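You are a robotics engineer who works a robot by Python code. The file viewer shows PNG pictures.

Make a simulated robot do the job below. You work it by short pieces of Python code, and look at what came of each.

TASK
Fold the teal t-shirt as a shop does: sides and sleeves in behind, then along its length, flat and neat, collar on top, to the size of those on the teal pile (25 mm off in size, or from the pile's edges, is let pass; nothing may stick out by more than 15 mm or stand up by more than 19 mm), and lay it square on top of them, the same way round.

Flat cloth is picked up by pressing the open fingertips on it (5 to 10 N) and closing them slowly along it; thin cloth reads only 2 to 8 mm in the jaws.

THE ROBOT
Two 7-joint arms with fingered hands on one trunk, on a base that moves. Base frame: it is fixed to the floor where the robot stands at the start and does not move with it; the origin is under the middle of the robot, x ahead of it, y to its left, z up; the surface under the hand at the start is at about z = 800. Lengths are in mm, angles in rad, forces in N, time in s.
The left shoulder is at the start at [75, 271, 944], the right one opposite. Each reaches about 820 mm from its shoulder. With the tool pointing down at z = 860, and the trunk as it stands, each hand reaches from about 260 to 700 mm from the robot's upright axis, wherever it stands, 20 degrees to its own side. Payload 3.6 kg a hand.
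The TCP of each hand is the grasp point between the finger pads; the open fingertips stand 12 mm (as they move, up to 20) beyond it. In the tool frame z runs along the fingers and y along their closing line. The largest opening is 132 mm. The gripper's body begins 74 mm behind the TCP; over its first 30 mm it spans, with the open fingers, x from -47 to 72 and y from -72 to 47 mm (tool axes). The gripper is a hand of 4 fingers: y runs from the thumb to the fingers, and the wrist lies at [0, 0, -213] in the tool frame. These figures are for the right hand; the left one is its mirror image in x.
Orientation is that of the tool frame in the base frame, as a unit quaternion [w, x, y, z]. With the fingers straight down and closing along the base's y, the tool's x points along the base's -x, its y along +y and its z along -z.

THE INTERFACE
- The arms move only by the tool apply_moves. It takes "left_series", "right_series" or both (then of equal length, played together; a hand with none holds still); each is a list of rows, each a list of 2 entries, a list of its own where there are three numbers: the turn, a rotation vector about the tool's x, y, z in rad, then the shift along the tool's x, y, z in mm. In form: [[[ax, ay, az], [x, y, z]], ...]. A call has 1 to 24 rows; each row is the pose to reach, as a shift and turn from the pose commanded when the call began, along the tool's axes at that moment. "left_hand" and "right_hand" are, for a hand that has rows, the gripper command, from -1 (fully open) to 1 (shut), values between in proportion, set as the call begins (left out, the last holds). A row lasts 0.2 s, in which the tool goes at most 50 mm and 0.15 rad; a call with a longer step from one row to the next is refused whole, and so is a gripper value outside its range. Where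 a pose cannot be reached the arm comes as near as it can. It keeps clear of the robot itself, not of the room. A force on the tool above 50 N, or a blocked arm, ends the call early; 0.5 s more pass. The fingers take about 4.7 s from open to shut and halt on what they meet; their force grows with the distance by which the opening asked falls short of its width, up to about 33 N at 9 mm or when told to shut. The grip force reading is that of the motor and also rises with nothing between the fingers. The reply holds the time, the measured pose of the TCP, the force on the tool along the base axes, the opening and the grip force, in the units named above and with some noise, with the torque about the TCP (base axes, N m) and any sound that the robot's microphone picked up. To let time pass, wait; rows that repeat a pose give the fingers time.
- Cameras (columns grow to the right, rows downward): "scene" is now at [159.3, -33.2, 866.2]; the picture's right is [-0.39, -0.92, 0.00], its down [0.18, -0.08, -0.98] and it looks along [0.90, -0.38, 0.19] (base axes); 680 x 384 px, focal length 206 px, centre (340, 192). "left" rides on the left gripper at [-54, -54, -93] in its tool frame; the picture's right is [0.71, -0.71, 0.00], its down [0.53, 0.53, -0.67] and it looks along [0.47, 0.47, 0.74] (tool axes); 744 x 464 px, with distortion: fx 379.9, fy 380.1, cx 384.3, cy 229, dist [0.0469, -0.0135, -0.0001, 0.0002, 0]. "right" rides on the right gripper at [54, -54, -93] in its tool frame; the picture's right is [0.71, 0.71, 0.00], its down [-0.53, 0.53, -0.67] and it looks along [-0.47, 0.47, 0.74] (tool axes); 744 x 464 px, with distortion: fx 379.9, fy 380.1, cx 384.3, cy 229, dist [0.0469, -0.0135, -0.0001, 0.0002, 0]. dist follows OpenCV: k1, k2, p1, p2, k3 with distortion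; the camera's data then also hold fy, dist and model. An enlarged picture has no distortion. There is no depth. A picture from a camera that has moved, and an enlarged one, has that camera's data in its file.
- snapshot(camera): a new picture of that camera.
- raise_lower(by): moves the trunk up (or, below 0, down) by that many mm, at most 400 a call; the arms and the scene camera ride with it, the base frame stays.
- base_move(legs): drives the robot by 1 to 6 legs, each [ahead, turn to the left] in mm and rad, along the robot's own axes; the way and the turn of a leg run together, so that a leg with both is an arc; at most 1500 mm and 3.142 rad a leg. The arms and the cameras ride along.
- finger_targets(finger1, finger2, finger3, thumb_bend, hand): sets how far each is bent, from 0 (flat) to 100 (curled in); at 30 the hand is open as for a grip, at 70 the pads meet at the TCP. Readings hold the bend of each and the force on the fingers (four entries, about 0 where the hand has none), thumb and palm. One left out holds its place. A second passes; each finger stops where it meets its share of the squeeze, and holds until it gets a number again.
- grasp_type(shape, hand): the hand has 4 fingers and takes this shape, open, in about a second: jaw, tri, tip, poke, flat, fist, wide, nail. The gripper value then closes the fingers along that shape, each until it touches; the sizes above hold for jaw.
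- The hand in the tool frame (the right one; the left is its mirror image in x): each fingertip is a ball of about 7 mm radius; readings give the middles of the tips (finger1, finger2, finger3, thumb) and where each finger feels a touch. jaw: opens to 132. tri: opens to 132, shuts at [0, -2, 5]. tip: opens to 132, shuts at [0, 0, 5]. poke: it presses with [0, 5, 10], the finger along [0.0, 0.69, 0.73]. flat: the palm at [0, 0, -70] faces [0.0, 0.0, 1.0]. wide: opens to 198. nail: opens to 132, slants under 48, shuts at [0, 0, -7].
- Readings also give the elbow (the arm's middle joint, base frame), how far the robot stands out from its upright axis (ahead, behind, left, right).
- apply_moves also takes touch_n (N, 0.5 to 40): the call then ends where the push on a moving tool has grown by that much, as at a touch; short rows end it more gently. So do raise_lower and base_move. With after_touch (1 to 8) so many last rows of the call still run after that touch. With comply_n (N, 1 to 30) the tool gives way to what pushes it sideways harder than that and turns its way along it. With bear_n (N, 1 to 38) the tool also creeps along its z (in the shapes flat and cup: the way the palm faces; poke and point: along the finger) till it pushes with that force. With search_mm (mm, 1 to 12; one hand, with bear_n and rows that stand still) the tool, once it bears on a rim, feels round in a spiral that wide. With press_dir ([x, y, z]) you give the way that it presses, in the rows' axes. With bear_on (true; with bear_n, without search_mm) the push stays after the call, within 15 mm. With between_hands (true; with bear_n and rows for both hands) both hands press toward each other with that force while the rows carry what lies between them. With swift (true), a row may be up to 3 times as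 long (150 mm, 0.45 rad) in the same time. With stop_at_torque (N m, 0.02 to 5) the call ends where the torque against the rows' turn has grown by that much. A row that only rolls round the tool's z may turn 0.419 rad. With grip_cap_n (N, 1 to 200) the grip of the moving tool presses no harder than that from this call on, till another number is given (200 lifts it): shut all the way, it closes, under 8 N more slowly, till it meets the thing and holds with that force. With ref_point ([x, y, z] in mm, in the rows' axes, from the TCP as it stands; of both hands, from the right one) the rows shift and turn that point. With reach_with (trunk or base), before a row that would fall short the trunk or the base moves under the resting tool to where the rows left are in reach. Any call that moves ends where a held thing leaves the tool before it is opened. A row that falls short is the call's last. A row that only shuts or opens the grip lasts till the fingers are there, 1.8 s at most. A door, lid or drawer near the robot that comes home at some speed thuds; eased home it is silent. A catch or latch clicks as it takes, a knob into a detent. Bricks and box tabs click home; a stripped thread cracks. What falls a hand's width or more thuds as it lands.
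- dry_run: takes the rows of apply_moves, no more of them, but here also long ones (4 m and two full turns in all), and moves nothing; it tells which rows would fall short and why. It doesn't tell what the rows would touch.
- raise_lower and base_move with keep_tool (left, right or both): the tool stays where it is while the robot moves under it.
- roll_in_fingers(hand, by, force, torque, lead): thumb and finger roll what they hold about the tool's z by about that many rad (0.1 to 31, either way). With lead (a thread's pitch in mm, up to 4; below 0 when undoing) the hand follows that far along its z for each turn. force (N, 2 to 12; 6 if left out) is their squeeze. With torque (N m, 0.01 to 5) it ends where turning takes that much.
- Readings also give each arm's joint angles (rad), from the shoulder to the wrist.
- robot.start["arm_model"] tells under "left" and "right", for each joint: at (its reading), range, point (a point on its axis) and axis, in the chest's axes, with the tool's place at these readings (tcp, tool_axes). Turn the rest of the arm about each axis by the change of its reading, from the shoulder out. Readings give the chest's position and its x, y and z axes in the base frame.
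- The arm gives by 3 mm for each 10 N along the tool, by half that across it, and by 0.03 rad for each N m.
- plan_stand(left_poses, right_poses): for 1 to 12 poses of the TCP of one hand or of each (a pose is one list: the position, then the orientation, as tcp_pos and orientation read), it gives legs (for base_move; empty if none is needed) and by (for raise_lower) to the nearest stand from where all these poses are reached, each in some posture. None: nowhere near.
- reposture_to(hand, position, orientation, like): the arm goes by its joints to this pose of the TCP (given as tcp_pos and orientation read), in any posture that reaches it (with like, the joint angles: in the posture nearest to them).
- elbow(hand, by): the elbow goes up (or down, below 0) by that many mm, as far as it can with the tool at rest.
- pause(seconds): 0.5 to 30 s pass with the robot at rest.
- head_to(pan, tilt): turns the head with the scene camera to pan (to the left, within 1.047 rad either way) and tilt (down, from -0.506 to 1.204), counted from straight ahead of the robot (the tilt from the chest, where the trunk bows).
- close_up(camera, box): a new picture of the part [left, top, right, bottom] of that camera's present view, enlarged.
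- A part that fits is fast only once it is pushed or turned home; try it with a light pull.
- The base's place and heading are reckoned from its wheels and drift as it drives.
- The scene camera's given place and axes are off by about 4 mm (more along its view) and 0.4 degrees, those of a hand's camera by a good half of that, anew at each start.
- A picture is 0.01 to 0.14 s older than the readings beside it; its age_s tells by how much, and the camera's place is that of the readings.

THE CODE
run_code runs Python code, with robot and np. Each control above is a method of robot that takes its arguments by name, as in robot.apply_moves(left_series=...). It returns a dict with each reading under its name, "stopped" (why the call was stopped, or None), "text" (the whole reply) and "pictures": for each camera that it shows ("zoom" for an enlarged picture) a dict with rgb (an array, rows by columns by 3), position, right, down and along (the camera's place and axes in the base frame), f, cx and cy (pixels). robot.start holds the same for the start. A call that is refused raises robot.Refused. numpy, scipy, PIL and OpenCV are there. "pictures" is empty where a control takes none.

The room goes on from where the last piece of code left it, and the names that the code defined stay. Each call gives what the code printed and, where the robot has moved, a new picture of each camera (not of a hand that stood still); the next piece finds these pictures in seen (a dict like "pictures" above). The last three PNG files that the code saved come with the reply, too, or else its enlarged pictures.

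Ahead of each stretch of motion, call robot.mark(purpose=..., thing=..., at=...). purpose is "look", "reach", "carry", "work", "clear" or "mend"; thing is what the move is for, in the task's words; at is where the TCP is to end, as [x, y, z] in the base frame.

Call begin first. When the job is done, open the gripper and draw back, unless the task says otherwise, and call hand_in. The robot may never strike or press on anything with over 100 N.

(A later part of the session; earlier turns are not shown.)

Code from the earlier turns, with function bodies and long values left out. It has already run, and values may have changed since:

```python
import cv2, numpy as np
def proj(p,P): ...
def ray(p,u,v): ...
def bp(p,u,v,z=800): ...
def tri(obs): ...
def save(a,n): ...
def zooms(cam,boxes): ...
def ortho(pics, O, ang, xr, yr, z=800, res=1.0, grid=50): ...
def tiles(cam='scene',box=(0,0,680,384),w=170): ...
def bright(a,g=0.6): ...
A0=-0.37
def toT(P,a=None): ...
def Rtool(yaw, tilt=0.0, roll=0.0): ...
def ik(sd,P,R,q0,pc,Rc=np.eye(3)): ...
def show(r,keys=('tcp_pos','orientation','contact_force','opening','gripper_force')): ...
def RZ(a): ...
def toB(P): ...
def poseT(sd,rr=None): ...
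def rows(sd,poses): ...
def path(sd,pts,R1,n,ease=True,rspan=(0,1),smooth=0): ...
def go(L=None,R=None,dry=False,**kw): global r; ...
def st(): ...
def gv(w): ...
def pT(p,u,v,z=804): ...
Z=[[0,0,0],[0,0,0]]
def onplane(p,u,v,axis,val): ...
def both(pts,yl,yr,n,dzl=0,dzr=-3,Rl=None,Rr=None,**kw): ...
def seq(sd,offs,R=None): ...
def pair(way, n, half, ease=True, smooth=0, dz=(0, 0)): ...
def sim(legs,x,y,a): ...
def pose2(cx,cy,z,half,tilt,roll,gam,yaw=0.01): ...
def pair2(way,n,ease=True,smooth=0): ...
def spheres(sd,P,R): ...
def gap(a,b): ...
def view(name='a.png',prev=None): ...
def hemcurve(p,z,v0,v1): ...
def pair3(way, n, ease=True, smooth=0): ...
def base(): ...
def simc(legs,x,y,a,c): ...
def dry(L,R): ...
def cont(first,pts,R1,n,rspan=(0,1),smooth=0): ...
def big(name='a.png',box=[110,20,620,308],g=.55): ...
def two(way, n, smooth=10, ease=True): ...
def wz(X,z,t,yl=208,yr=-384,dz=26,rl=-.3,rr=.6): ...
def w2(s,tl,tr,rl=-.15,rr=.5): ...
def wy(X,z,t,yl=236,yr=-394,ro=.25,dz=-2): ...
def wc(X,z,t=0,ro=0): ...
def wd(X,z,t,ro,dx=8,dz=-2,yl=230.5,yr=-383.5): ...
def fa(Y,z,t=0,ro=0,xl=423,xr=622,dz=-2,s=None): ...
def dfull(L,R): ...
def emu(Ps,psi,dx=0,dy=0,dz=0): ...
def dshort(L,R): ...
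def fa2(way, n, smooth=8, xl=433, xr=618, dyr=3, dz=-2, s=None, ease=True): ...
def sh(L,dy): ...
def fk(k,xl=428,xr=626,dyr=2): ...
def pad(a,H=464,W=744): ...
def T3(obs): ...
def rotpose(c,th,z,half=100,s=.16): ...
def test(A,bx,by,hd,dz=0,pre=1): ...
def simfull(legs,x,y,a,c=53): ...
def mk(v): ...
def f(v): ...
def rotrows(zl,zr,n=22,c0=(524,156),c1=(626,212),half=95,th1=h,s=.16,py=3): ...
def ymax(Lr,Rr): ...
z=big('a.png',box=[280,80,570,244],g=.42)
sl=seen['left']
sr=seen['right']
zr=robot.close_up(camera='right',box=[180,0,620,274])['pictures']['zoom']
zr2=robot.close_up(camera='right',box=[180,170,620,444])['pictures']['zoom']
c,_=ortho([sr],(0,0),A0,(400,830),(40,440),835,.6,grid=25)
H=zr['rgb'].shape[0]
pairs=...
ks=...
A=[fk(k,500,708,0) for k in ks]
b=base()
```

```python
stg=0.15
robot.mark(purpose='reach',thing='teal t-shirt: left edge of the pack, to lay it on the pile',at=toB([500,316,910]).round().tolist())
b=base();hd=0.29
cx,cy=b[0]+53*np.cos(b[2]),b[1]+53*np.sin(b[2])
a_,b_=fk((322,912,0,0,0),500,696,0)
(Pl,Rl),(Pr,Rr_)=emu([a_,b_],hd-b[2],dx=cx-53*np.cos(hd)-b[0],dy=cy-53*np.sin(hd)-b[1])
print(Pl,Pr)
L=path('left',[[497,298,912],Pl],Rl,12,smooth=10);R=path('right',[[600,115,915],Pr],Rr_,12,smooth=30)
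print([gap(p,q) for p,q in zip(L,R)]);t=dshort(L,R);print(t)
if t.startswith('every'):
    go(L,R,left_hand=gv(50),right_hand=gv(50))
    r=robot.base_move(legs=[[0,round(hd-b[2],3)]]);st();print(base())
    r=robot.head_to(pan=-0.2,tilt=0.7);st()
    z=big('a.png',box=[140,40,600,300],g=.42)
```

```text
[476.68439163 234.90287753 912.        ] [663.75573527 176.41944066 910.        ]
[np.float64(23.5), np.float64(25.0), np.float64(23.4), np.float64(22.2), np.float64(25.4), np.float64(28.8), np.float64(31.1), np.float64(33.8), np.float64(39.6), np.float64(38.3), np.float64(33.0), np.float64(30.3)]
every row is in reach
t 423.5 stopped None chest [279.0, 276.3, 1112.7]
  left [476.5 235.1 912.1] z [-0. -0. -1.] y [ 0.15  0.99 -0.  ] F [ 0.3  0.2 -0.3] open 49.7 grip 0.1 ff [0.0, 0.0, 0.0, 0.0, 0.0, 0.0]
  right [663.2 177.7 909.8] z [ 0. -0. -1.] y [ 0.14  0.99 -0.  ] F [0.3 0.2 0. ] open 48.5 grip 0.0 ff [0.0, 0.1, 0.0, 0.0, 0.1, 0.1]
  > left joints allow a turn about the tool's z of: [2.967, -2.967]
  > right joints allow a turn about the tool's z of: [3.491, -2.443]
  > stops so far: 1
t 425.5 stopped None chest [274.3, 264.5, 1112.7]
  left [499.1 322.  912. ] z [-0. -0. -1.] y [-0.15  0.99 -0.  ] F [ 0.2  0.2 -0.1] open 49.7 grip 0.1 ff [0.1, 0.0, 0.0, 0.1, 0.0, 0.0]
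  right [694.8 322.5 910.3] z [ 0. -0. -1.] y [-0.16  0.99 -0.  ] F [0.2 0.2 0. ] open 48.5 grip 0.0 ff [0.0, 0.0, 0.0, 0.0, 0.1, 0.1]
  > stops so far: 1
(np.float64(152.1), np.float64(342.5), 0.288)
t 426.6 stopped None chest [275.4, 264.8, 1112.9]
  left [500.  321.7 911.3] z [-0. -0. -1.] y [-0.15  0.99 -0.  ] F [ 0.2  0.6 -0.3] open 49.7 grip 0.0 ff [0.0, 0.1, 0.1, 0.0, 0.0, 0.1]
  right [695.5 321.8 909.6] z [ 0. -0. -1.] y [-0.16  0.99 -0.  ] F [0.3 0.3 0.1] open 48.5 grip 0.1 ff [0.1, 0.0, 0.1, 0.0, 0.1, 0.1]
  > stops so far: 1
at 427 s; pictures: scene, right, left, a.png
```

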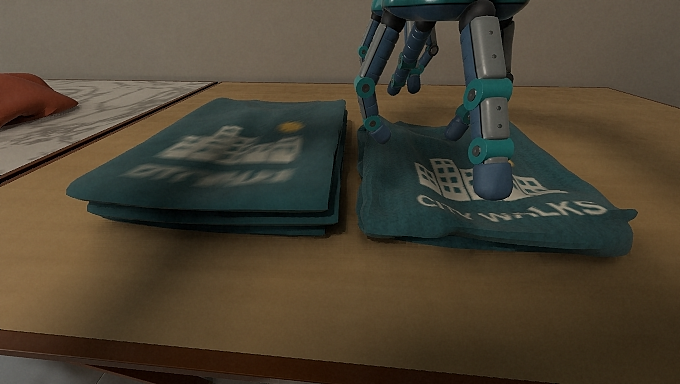

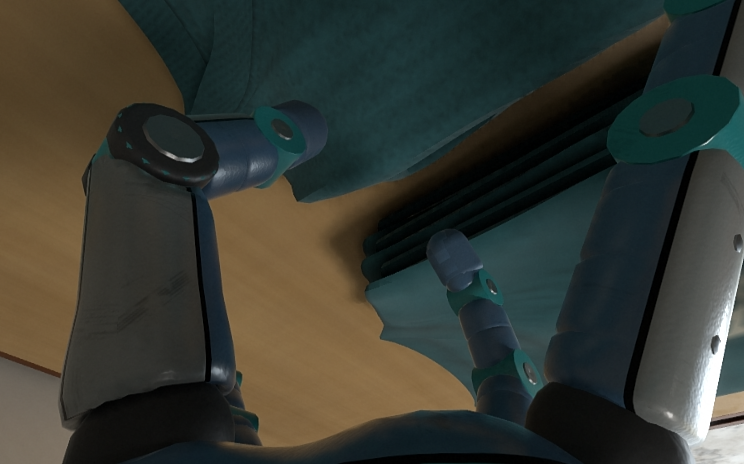

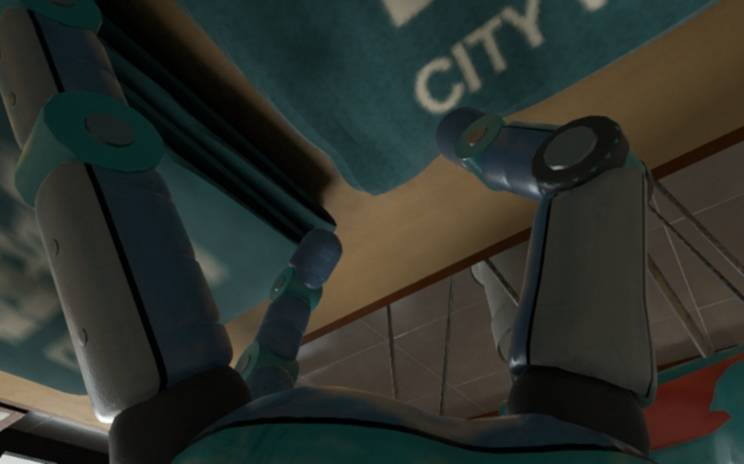

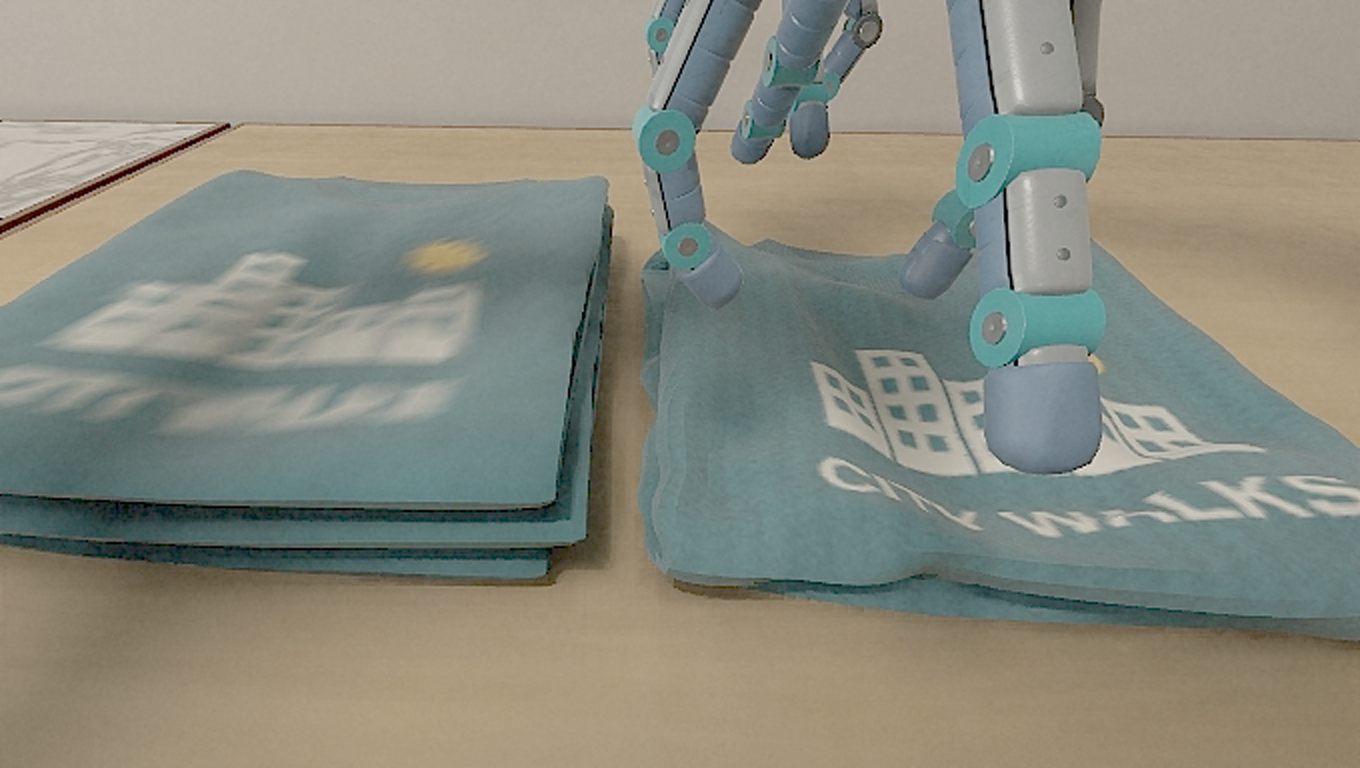

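```python
sl=seen['left'];sr=seen['right'];s=seen['scene']
b,_=ortho([sl],(0,0),A0,(400,830),(200,500),825,.5,grid=25)
c,_=ortho([sr],(0,0),A0,(400,830),(200,500),825,.5,grid=25)
save(np.hstack([b,c]),'b.png')
zr=robot.close_up(camera='right',box=[270,70,550,244])['pictures']['zoom']
save(bright(zr['rgb'],.35),'c.png')
P0pile=tiles('scene',(50,80,380,250),120)
a,rawpile0=ortho(P0pile,(0,0),A0,(400,830),(360,720),853,.5,grid=25);save(a,'a.png')
```

```text
at 427 s; pictures: b.png, c.png, a.png
```

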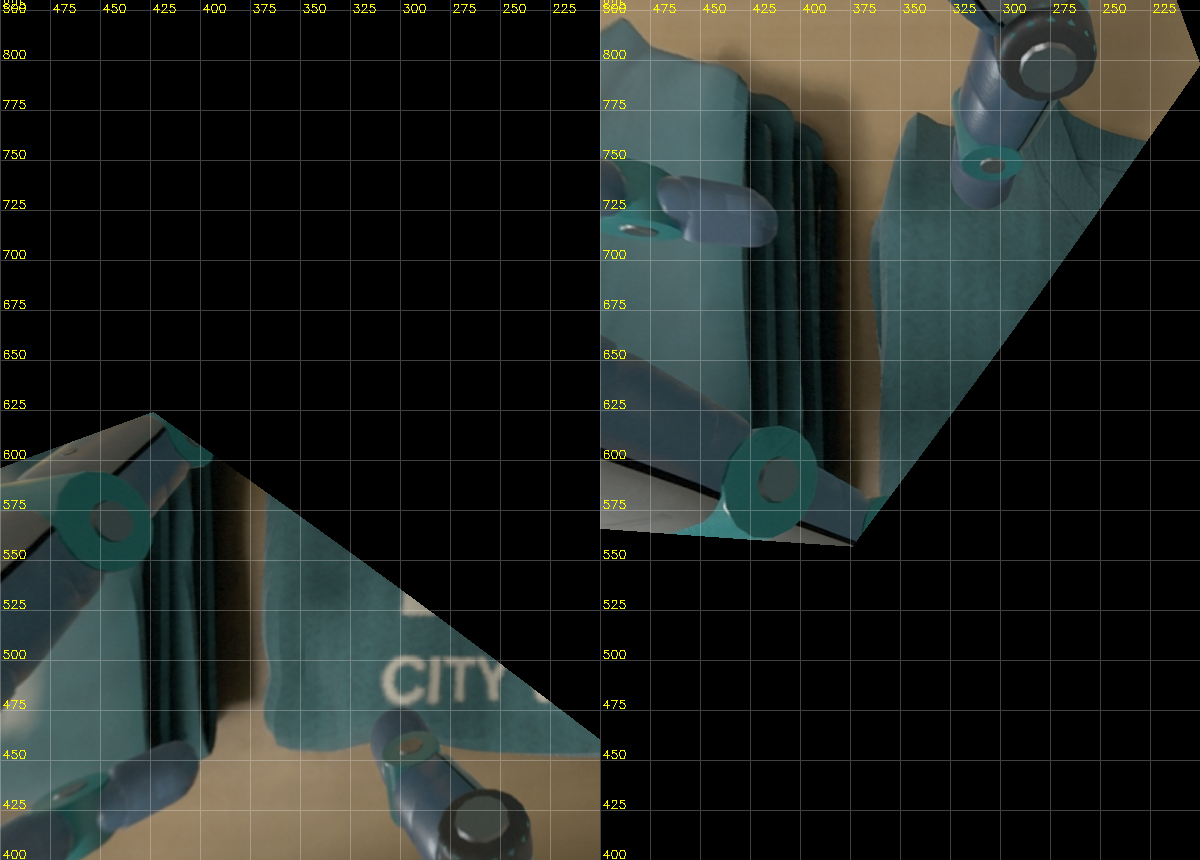

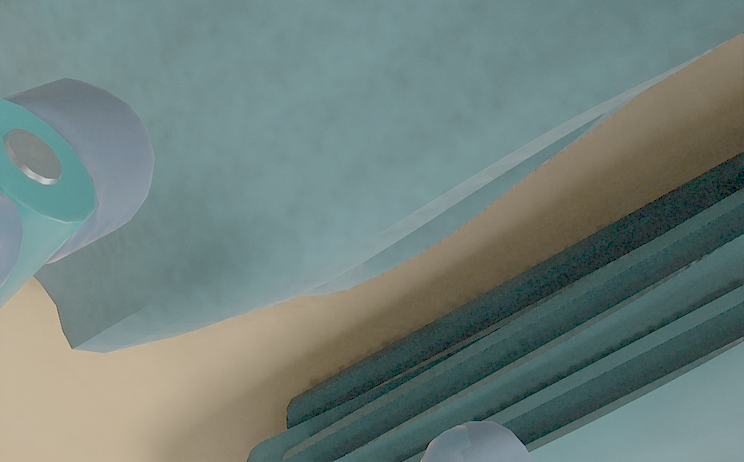

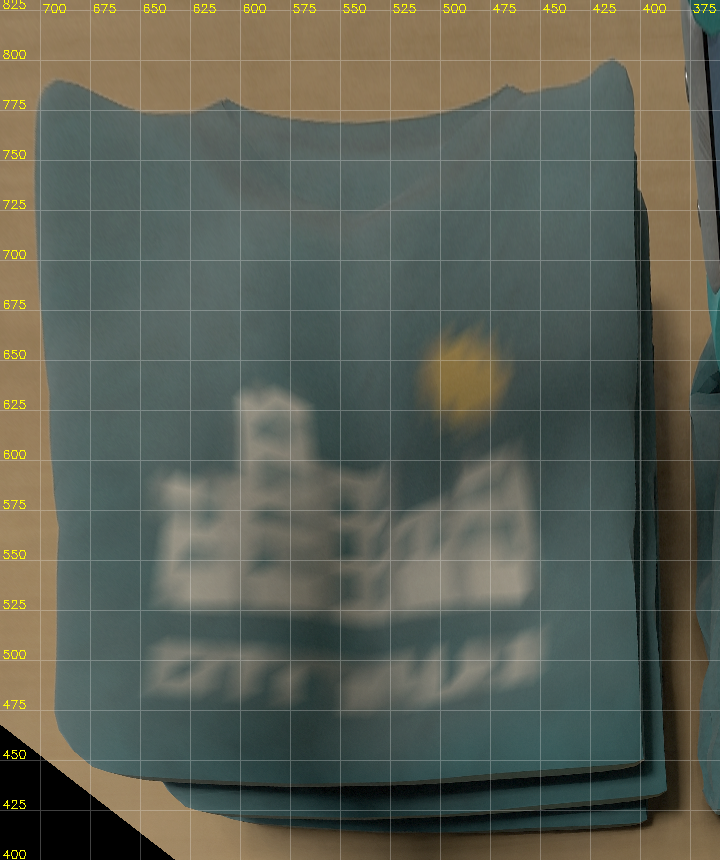

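```python
a_,b_=fk((317,834,0,0,0),502,692,-2)
L=path('left',[a_[0]],a_[1],6);R=path('right',[b_[0]],b_[1],6)
t=dshort(L+[(a_[0]-[0,0,14],a_[1])],R+[(b_[0]-[0,0,14],b_[1])]);print(t)
if t.startswith('every'):
    go(L,R)
    r=robot.apply_moves(left_series=[Z]*12,right_series=[Z]*12,bear_n=9);st()
    print(r['left_fingertips'],r['right_fingertips'])
```

```text
every row is in reach
t 428.1 stopped None chest [274.5, 264.8, 1112.8]
  left [500.6 317.7 834.3] z [-0. -0. -1.] y [-0.15  0.99 -0.  ] F [0.  0.2 0.2] open 49.7 grip 0.0 ff [0.0, 0.1, 0.0, 0.0, 0.0, 0.1]
  right [691.5 315.9 832.9] z [ 0. -0. -1.] y [-0.15  0.99 -0.  ] F [0.1 0.3 0.1] open 48.6 grip 0.1 ff [0.1, 0.0, 0.0, 0.0, 0.0, 0.0]
  > left joints allow a turn about the tool's z of: [2.967, -2.967]
  > right joints allow a turn about the tool's z of: [3.316, -2.443]
  > stops so far: 1
t 431.0 stopped None chest [273.2, 265.2, 1113.0]
  left [500.8 317.4 821.4] z [ 0.  0. -1.] y [-0.15  0.99  0.  ] F [2.  0.1 9.1] open 47.9 grip 0.0 ff [0.0, 0.1, 0.0, 0.0, 0.1, 0.0]
  right [690.8 316.6 817.8] z [ 0.  0. -1.] y [-0.15  0.99  0.  ] F [-1.1 -0.4  9.4] open 49.4 grip 0.1 ff [0.1, 0.0, 0.0, 0.1, 0.0, 0.1]
  > left joints allow a turn about the tool's z of: [2.967, -2.967]
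  > right joints allow a turn about the tool's z of: [3.316, -2.443]
  > stops so far: 1
[[-95.9, 0.2, -8.8], [0.4, 30.9, 5.0], [96.3, 0.1, -9.5], [0.5, -32.1, 6.6]] [[93.7, -0.1, -5.7], [-0.1, 30.9, 4.4], [-97.4, 0.2, -11.1], [0.1, -32.2, 5.2]]
at 431 s; pictures: scene, right, left
```

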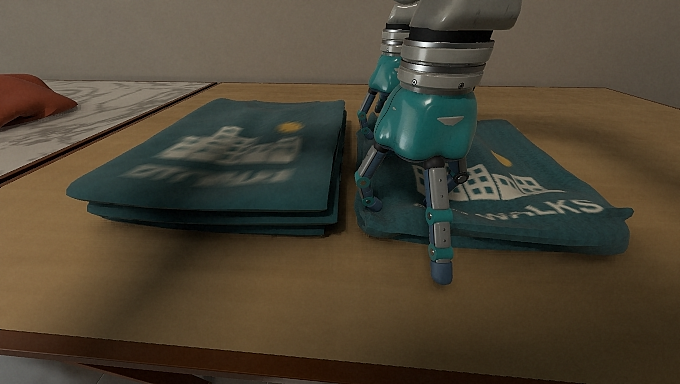

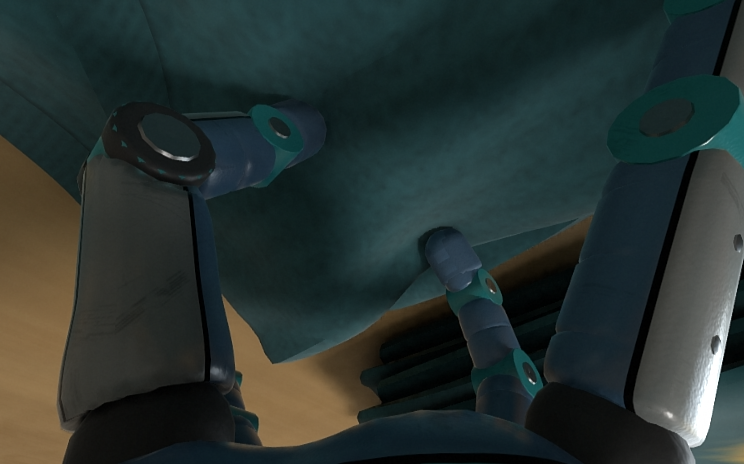

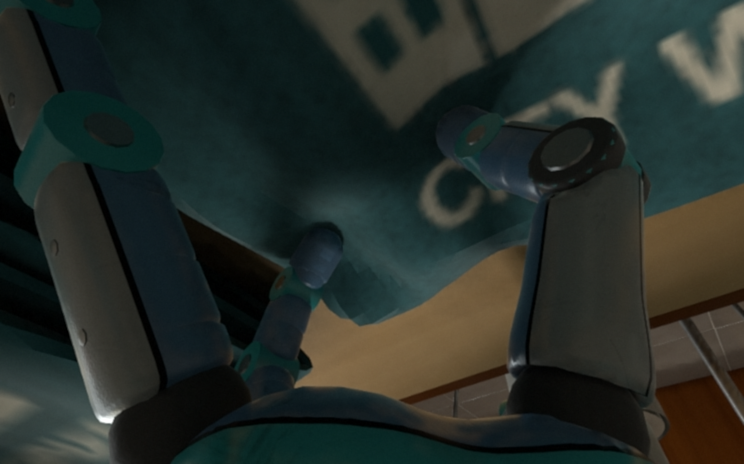

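```python
r=robot.apply_moves(left_series=[Z]*11,right_series=[Z]*11,bear_n=9,left_hand=1,right_hand=1);st()
print(r['left_fingertips'],r['right_fingertips'])
z=big('a.png',box=[280,80,660,295],g=.42)
```

```text
t 436.0 stopped None chest [273.1, 265.0, 1113.0]
  left [501.1 315.7 819.8] z [ 0.01 -0.   -1.  ] y [-0.15  0.99 -0.  ] F [ 1.8 -1.   8.8] open 18.1 grip 33.3 ff [0.0, 0.0, 0.1, 0.0, 0.0, 0.0]
  right [690.5 316.1 816.1] z [ 0.  0. -1.] y [-0.15  0.99  0.  ] F [-1.3 -1.8  8.9] open 17.4 grip 32.8 ff [0.0, 0.0, 0.0, 0.1, 0.1, 0.0]
  > left joints allow a turn about the tool's z of: [2.967, -2.967]
  > right joints allow a turn about the tool's z of: [3.316, -2.443]
  > stops so far: 1
[[-78.7, -0.1, 1.4], [-0.7, 15.4, 0.9], [75.9, -0.5, 3.7], [0.4, -1.1, 2.1]] [[84.3, -0.2, -0.4], [0.2, 7.9, -0.1], [-77.5, 0.3, 3.7], [-0.1, -7.7, 2.8]]
at 436 s; pictures: scene, right, left, a.png
```

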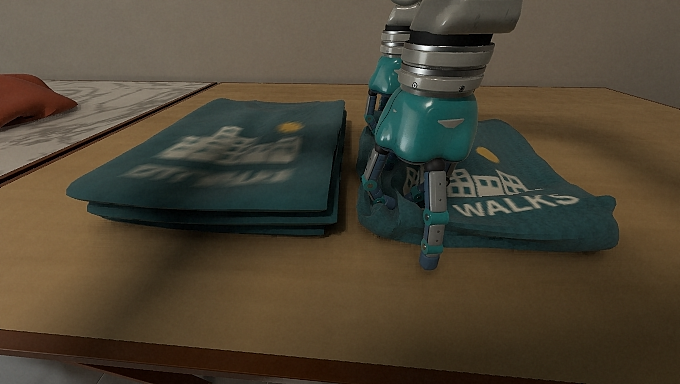

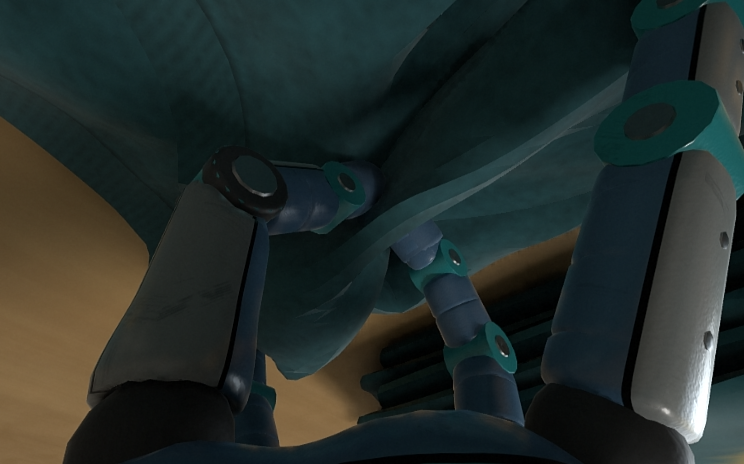

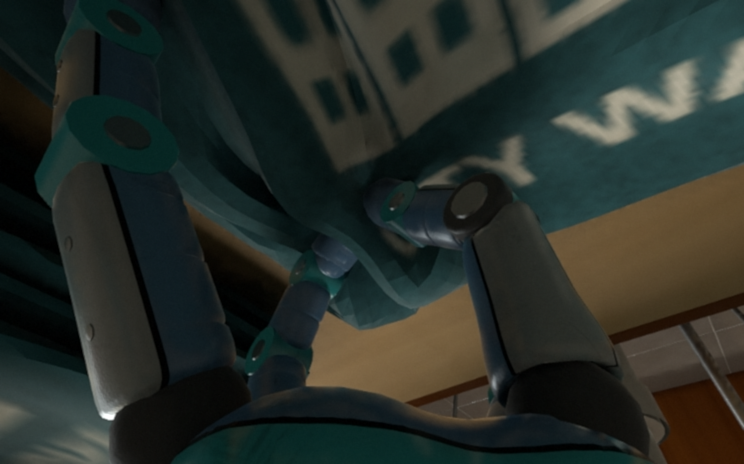

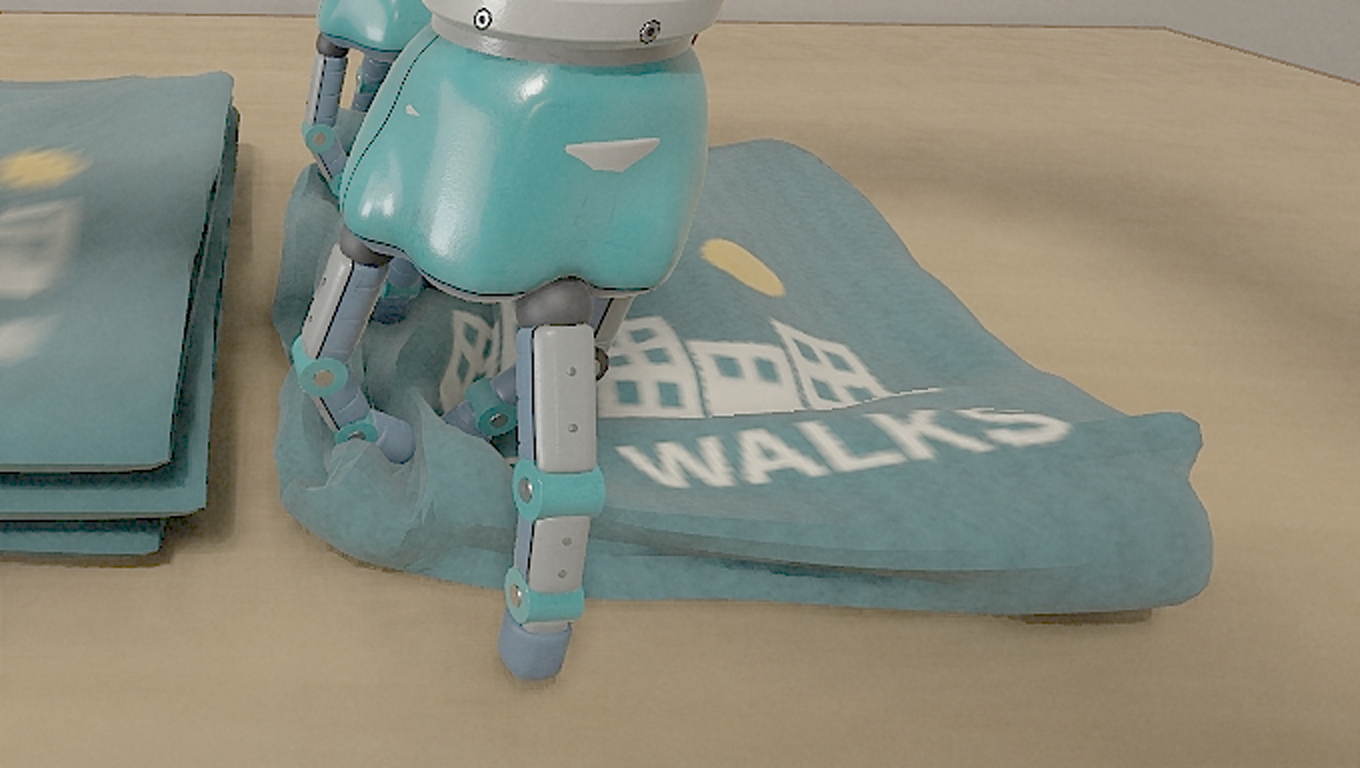

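```python
robot.mark(purpose='carry',thing='teal t-shirt: onto the teal pile',at=toB([501,317,855]).round().tolist())
go(seq('left',[[0,0,z_] for z_ in (4,11,19,27,33,35)]),seq('right',[[0,0,z_] for z_ in (4,11,19,27,33,35)]))
z=big('a.png',box=[300,90,560,237],g=.38)
```

```text
t 438.0 stopped None chest [274.6, 264.8, 1112.8]
  left [501.5 317.4 850.8] z [-0. -0. -1.] y [-0.15  0.99 -0.  ] F [ 0.4  0.1 -0.3] open 17.9 grip 33.3 ff [0.1, 0.1, 0.0, 0.0, 0.1, 0.0]
  right [691.1 316.  846.9] z [ 0.  0. -1.] y [-0.14  0.99  0.  ] F [-0.5  0.4 -0.4] open 17.2 grip 32.7 ff [0.1, 0.0, 0.0, 0.0, 0.2, 0.1]
  > left joints allow a turn about the tool's z of: [2.967, -2.967]
  > right joints allow a turn about the tool's z of: [3.316, -2.443]
  > stops so far: 1
at 438 s; pictures: scene, right, left, a.png
```

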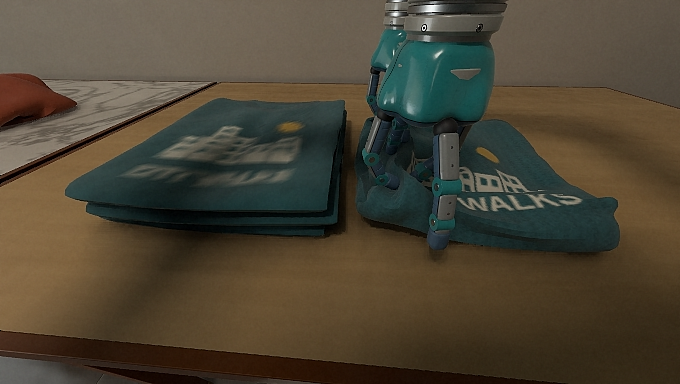

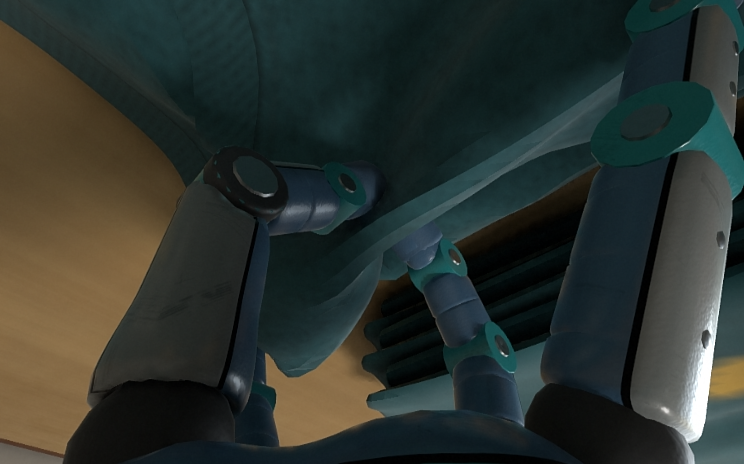

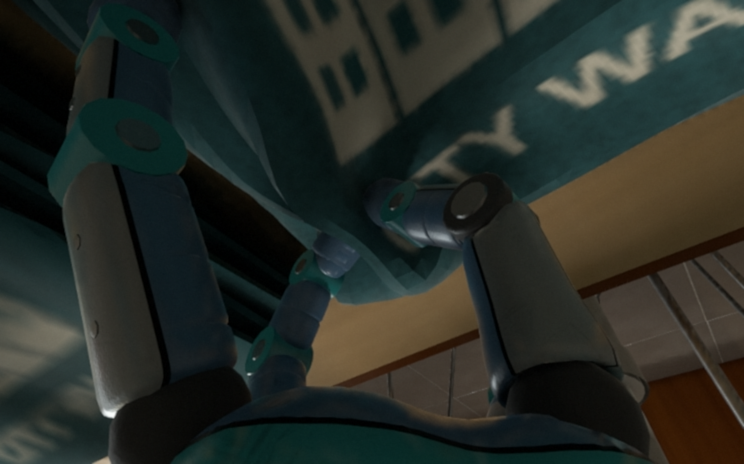

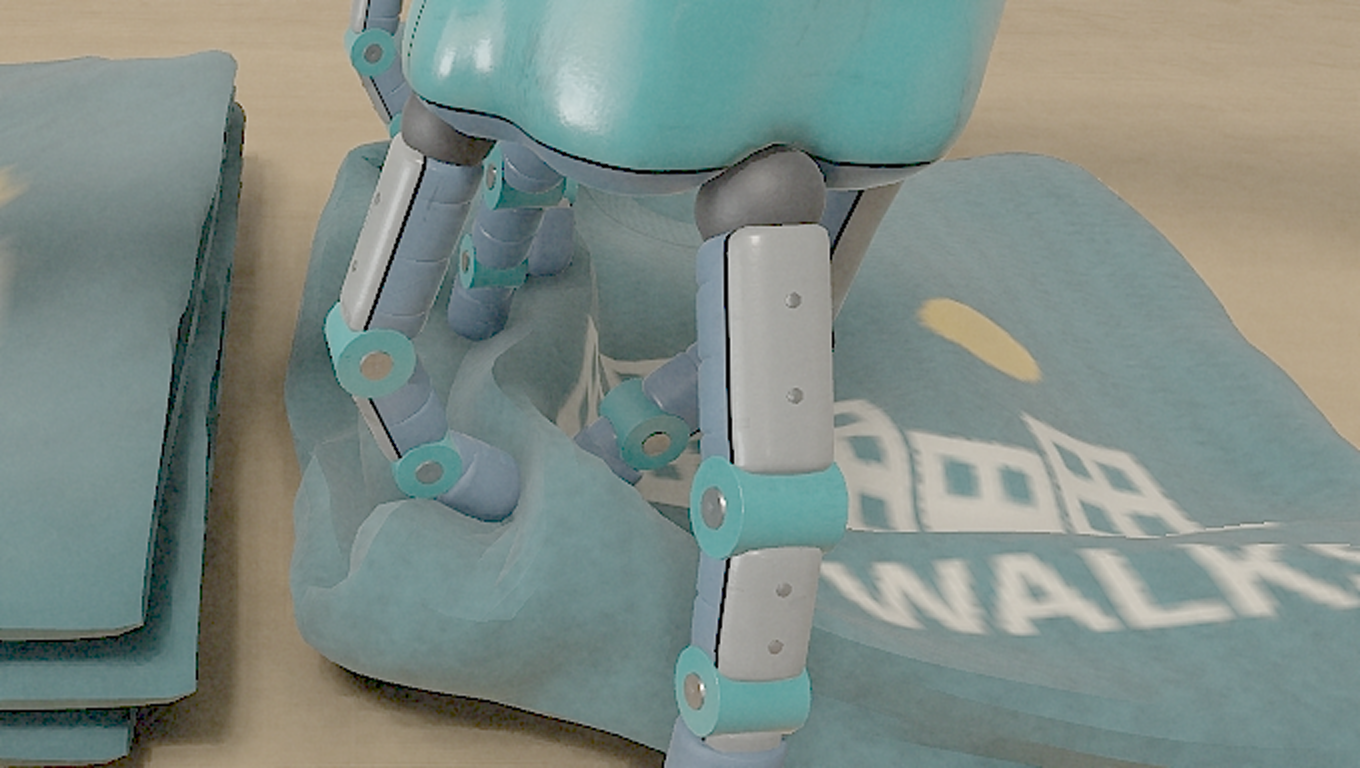

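```python
way=[(317,851,0,0,0),(322,880,.03,.06,1),(335,910,.08,.1,1)]
L,R=fa2(way,7,smooth=8,xl=501,xr=691,dyr=-1,dz=-3)
print(dshort(L,R));go(L,R)
z=big('a.png',box=[290,40,640,238],g=.38)
```

```text
every row is in reach
t 440.2 stopped None chest [274.6, 264.8, 1112.8]
  left [499.9 334.4 909.6] z [ 0.1   0.1  -0.99] y [-0.15  0.99  0.08] F [ 1.  -0.  -0.4] open 17.8 grip 33.1 ff [0.0, 0.0, 0.0, 0.0, 0.0, 0.1]
  right [692.  334.1 906.8] z [-0.09  0.06 -0.99] y [-0.15  0.99  0.08] F [-0.1 -0.1 -1. ] open 17.2 grip 32.7 ff [0.0, 0.0, 0.0, 0.0, 0.0, 0.1]
  > left joints allow a turn about the tool's z of: [2.967, -2.967]
  > right joints allow a turn about the tool's z of: [4.014, -2.443]
  > stops so far: 1
at 440 s; pictures: scene, right, left, a.png
```

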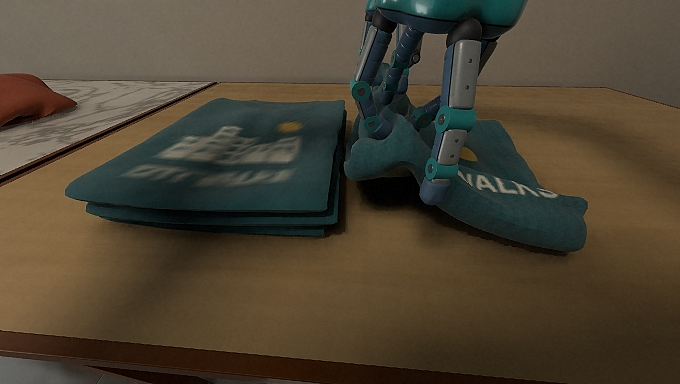

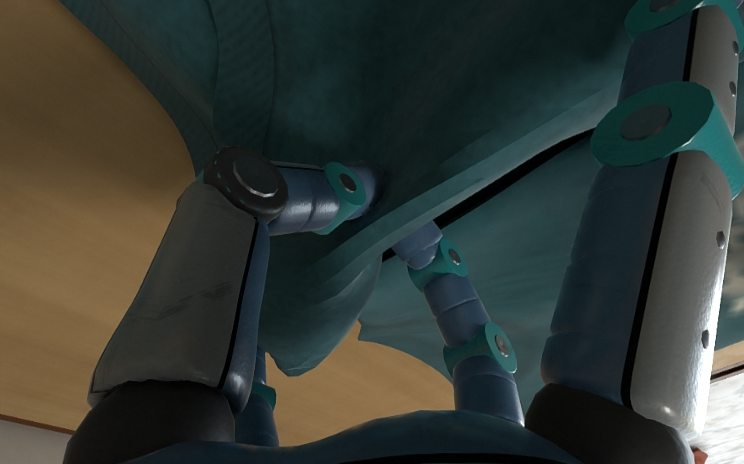

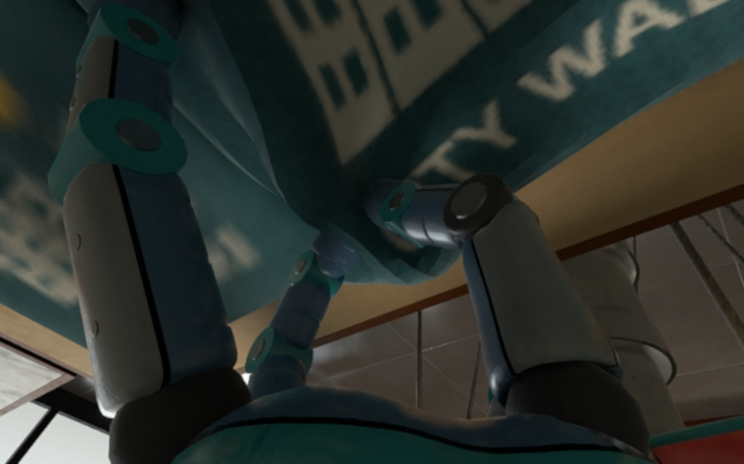

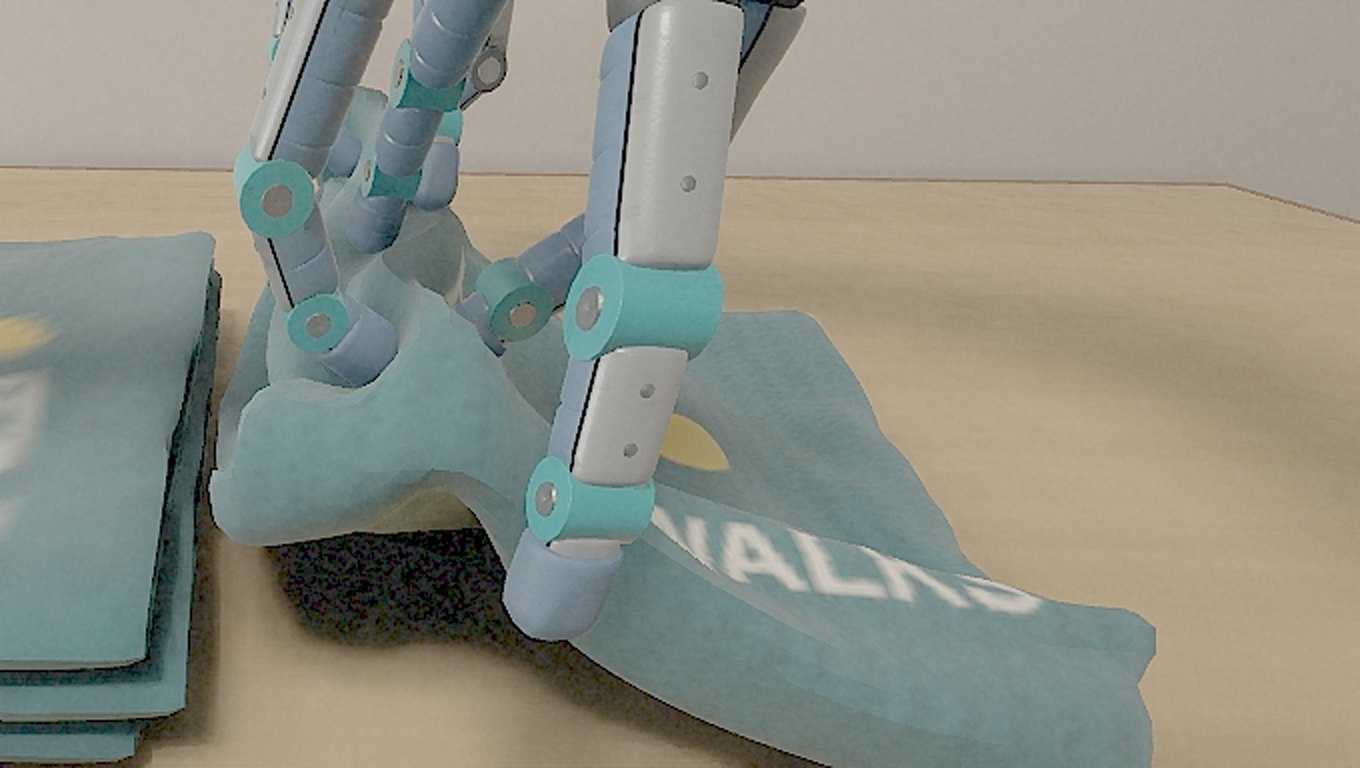

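```python
z=big('a.png',box=[325,85,445,215],g=.33)
s=seen['scene']
print(z['rgb'].shape)
for u,v,X in [(358,115,720),(347,147,600),(345,165,470),(352,178,460),(410,176,700),(378,179,560)]:
    print((u,v),onplane(s,u,v,0,X),pT(s,u,v,802))
```

```text
(384, 680, 3)
(358, 115) [720.  374.7 848.4] [849.9 375.2 802. ]
(347, 147) [600.  388.5 841.3] [674.1 392.5 802. ]
(345, 165) [470.  383.1 891.9] [609.4 391.7 802. ]
(352, 178) [460.  376.  884.9] [573. 378. 802.]
(410, 176) [700.  250.3 723. ] [586.7 286.  802. ]
(378, 179) [560.  339.2 812.2] [574.  337.3 802. ]
at 444 s; pictures: a.png
```

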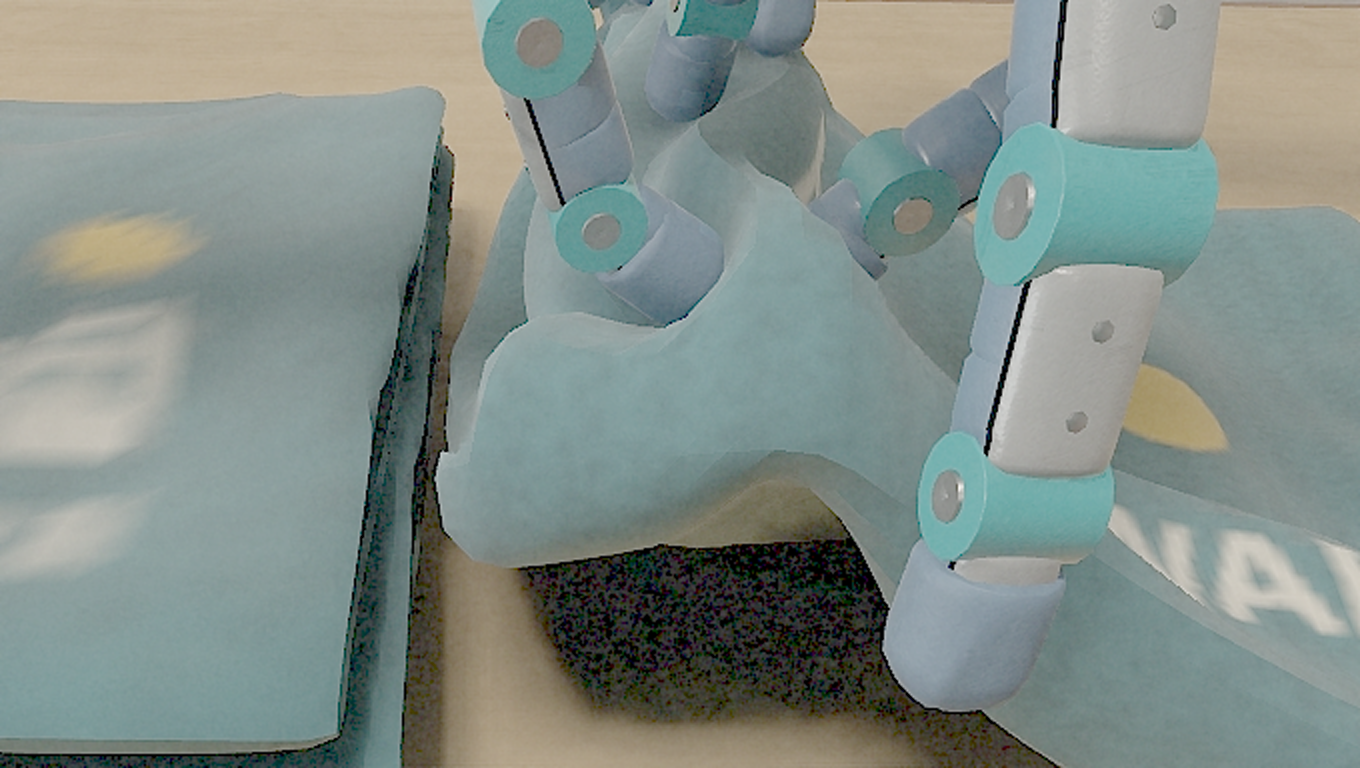

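```python
robot.mark(purpose='carry',thing='teal t-shirt: onto the teal pile',at=toB([497,605,892]).round().tolist())
way=[(335,910,.08,.1,1),(355,938,.15,.12,1),(390,948,.2,.12,1),(450,950,.3,.12,1)]
L,R=fa2(way,10,smooth=10,xl=500,xr=690,dyr=-1,dz=-3)
t=dshort(L,R);print(t)
if t.startswith('every'):
    go(L,R)
    z=big('a.png',box=[170,20,590,257],g=.38)
```

```text
every row is in reach
t 446.9 stopped None chest [274.1, 264.9, 1115.2]
  left [498.9 450.3 950.1] z [ 0.11  0.31 -0.94] y [-0.15  0.94  0.3 ] F [ 0.6 -0.2 -0.2] open 17.1 grip 32.9 ff [0.0, 0.0, 0.1, 0.1, 0.1, 0.0]
  right [690.9 448.6 947.6] z [-0.12  0.28 -0.95] y [-0.15  0.94  0.3 ] F [ 0.1 -0.5 -1.8] open 17.1 grip 33.1 ff [0.1, 0.1, 0.1, 0.0, 0.1, 0.0]
  > left joints allow a turn about the tool's z of: [2.967, -2.967]
  > right joints allow a turn about the tool's z of: [3.665, -2.443]
  > stops so far: 1
at 447 s; pictures: scene, right, left, a.png
```

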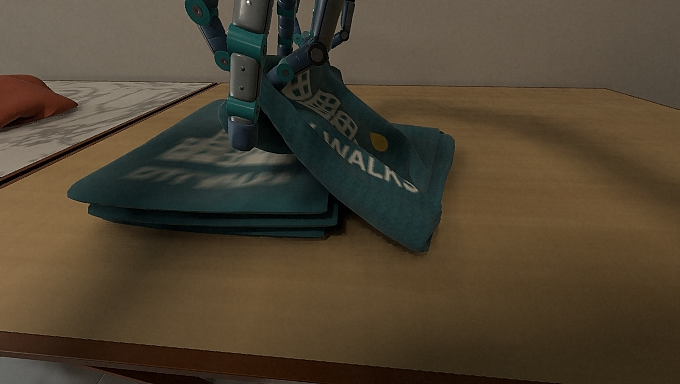

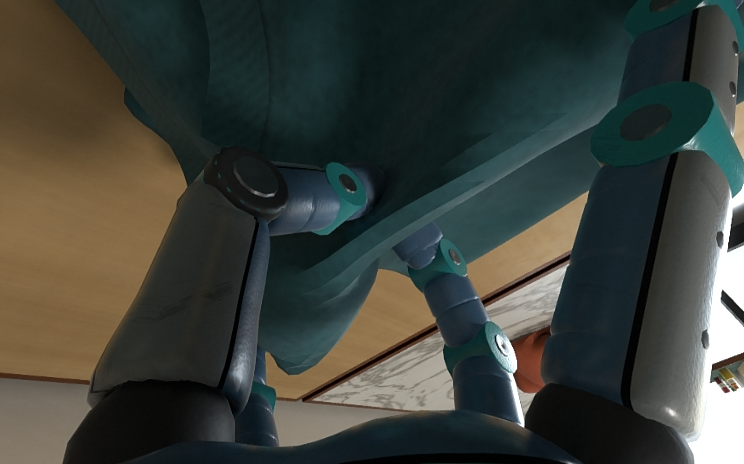

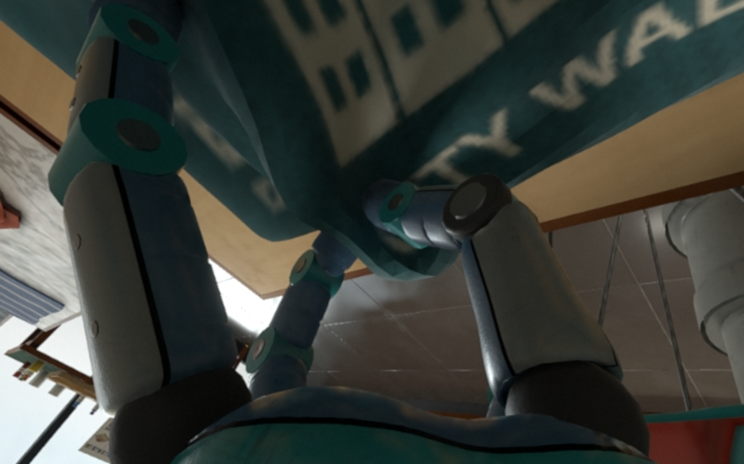

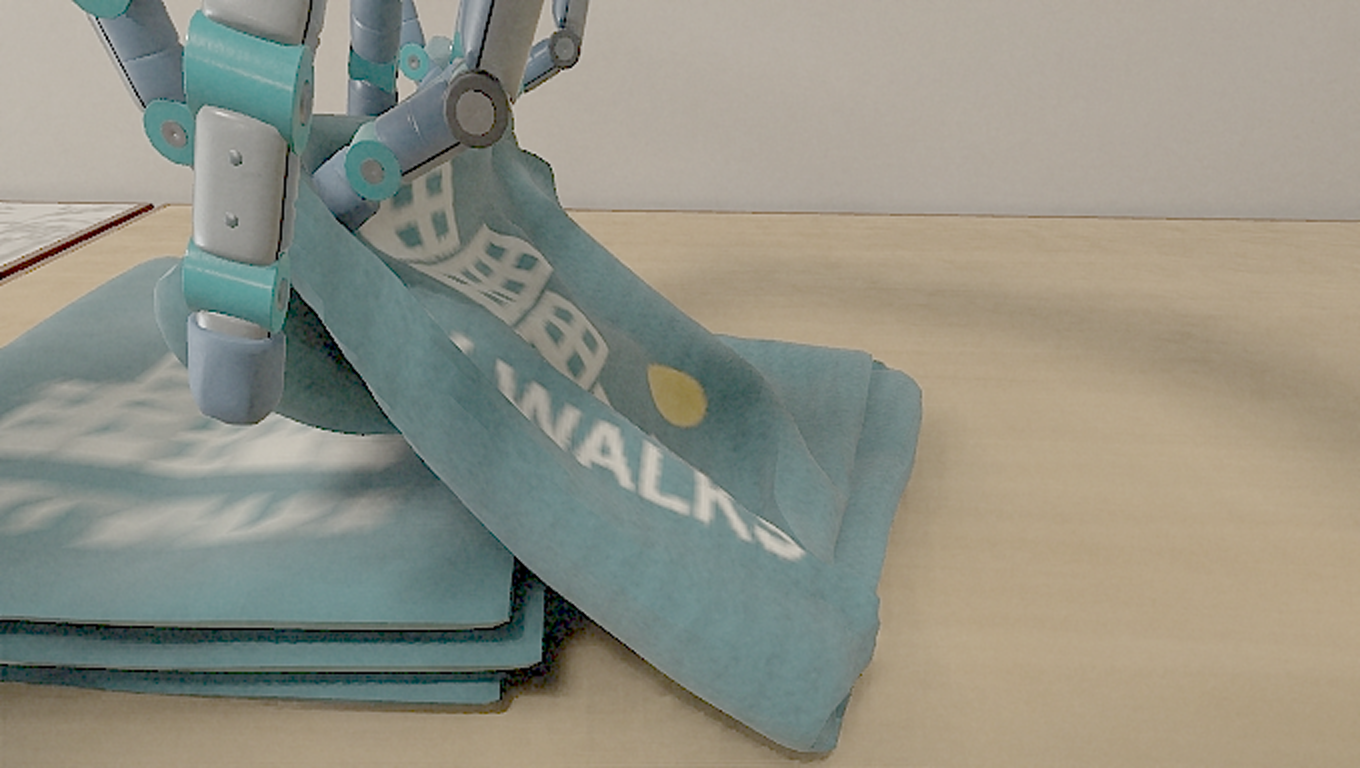

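```python
z1=robot.close_up(camera='scene',box=[200,70,340,170])['pictures']['zoom']
z2=robot.close_up(camera='scene',box=[350,110,490,260])['pictures']['zoom']
save(np.vstack([bright(z1['rgb'],.33),bright(z2['rgb'],.36)]),'a.png')
s=seen['scene'];print(toT(s['position']))
for nm,u,v in [('belly L',218,110),('belly low',278,154),('belly low2',250,148)]:
    print(nm,[onplane(s,u,v,0,X).tolist() for X in (500,600,700)])
for nm,u,v,zz in [('hem R far',454,140,812),('top R far',439,129,825),('top R far',439,129,835),('hem R mid',441,205,812),('fold R',426,252,803)]:
    print(nm,pT(s,u,v,zz))
zr=robot.close_up(camera='right',box=[60,0,500,400])['pictures']['zoom'];save(bright(zr['rgb'],.4),'b.png')
```

```text
[310.41080662 373.31237742 997.2       ]
belly L [[500.0, 507.6, 929.8], [600.0, 578.5, 894.2], [700.0, 649.4, 858.7]]
belly low [[500.0, 457.8, 884.7], [600.0, 502.4, 825.3], [700.0, 546.9, 766.0]]
belly low2 [[500.0, 487.5, 890.4], [600.0, 547.7, 834.1], [700.0, 607.9, 777.8]]
hem R far [707.7 182.2 812. ]
top R far [728.  209.6 825. ]
top R far [703.7 219.1 835. ]
hem R mid [514.1 260.4 812. ]
fold R [446.9 291.9 803. ]
at 447 s; pictures: a.png, b.png
```

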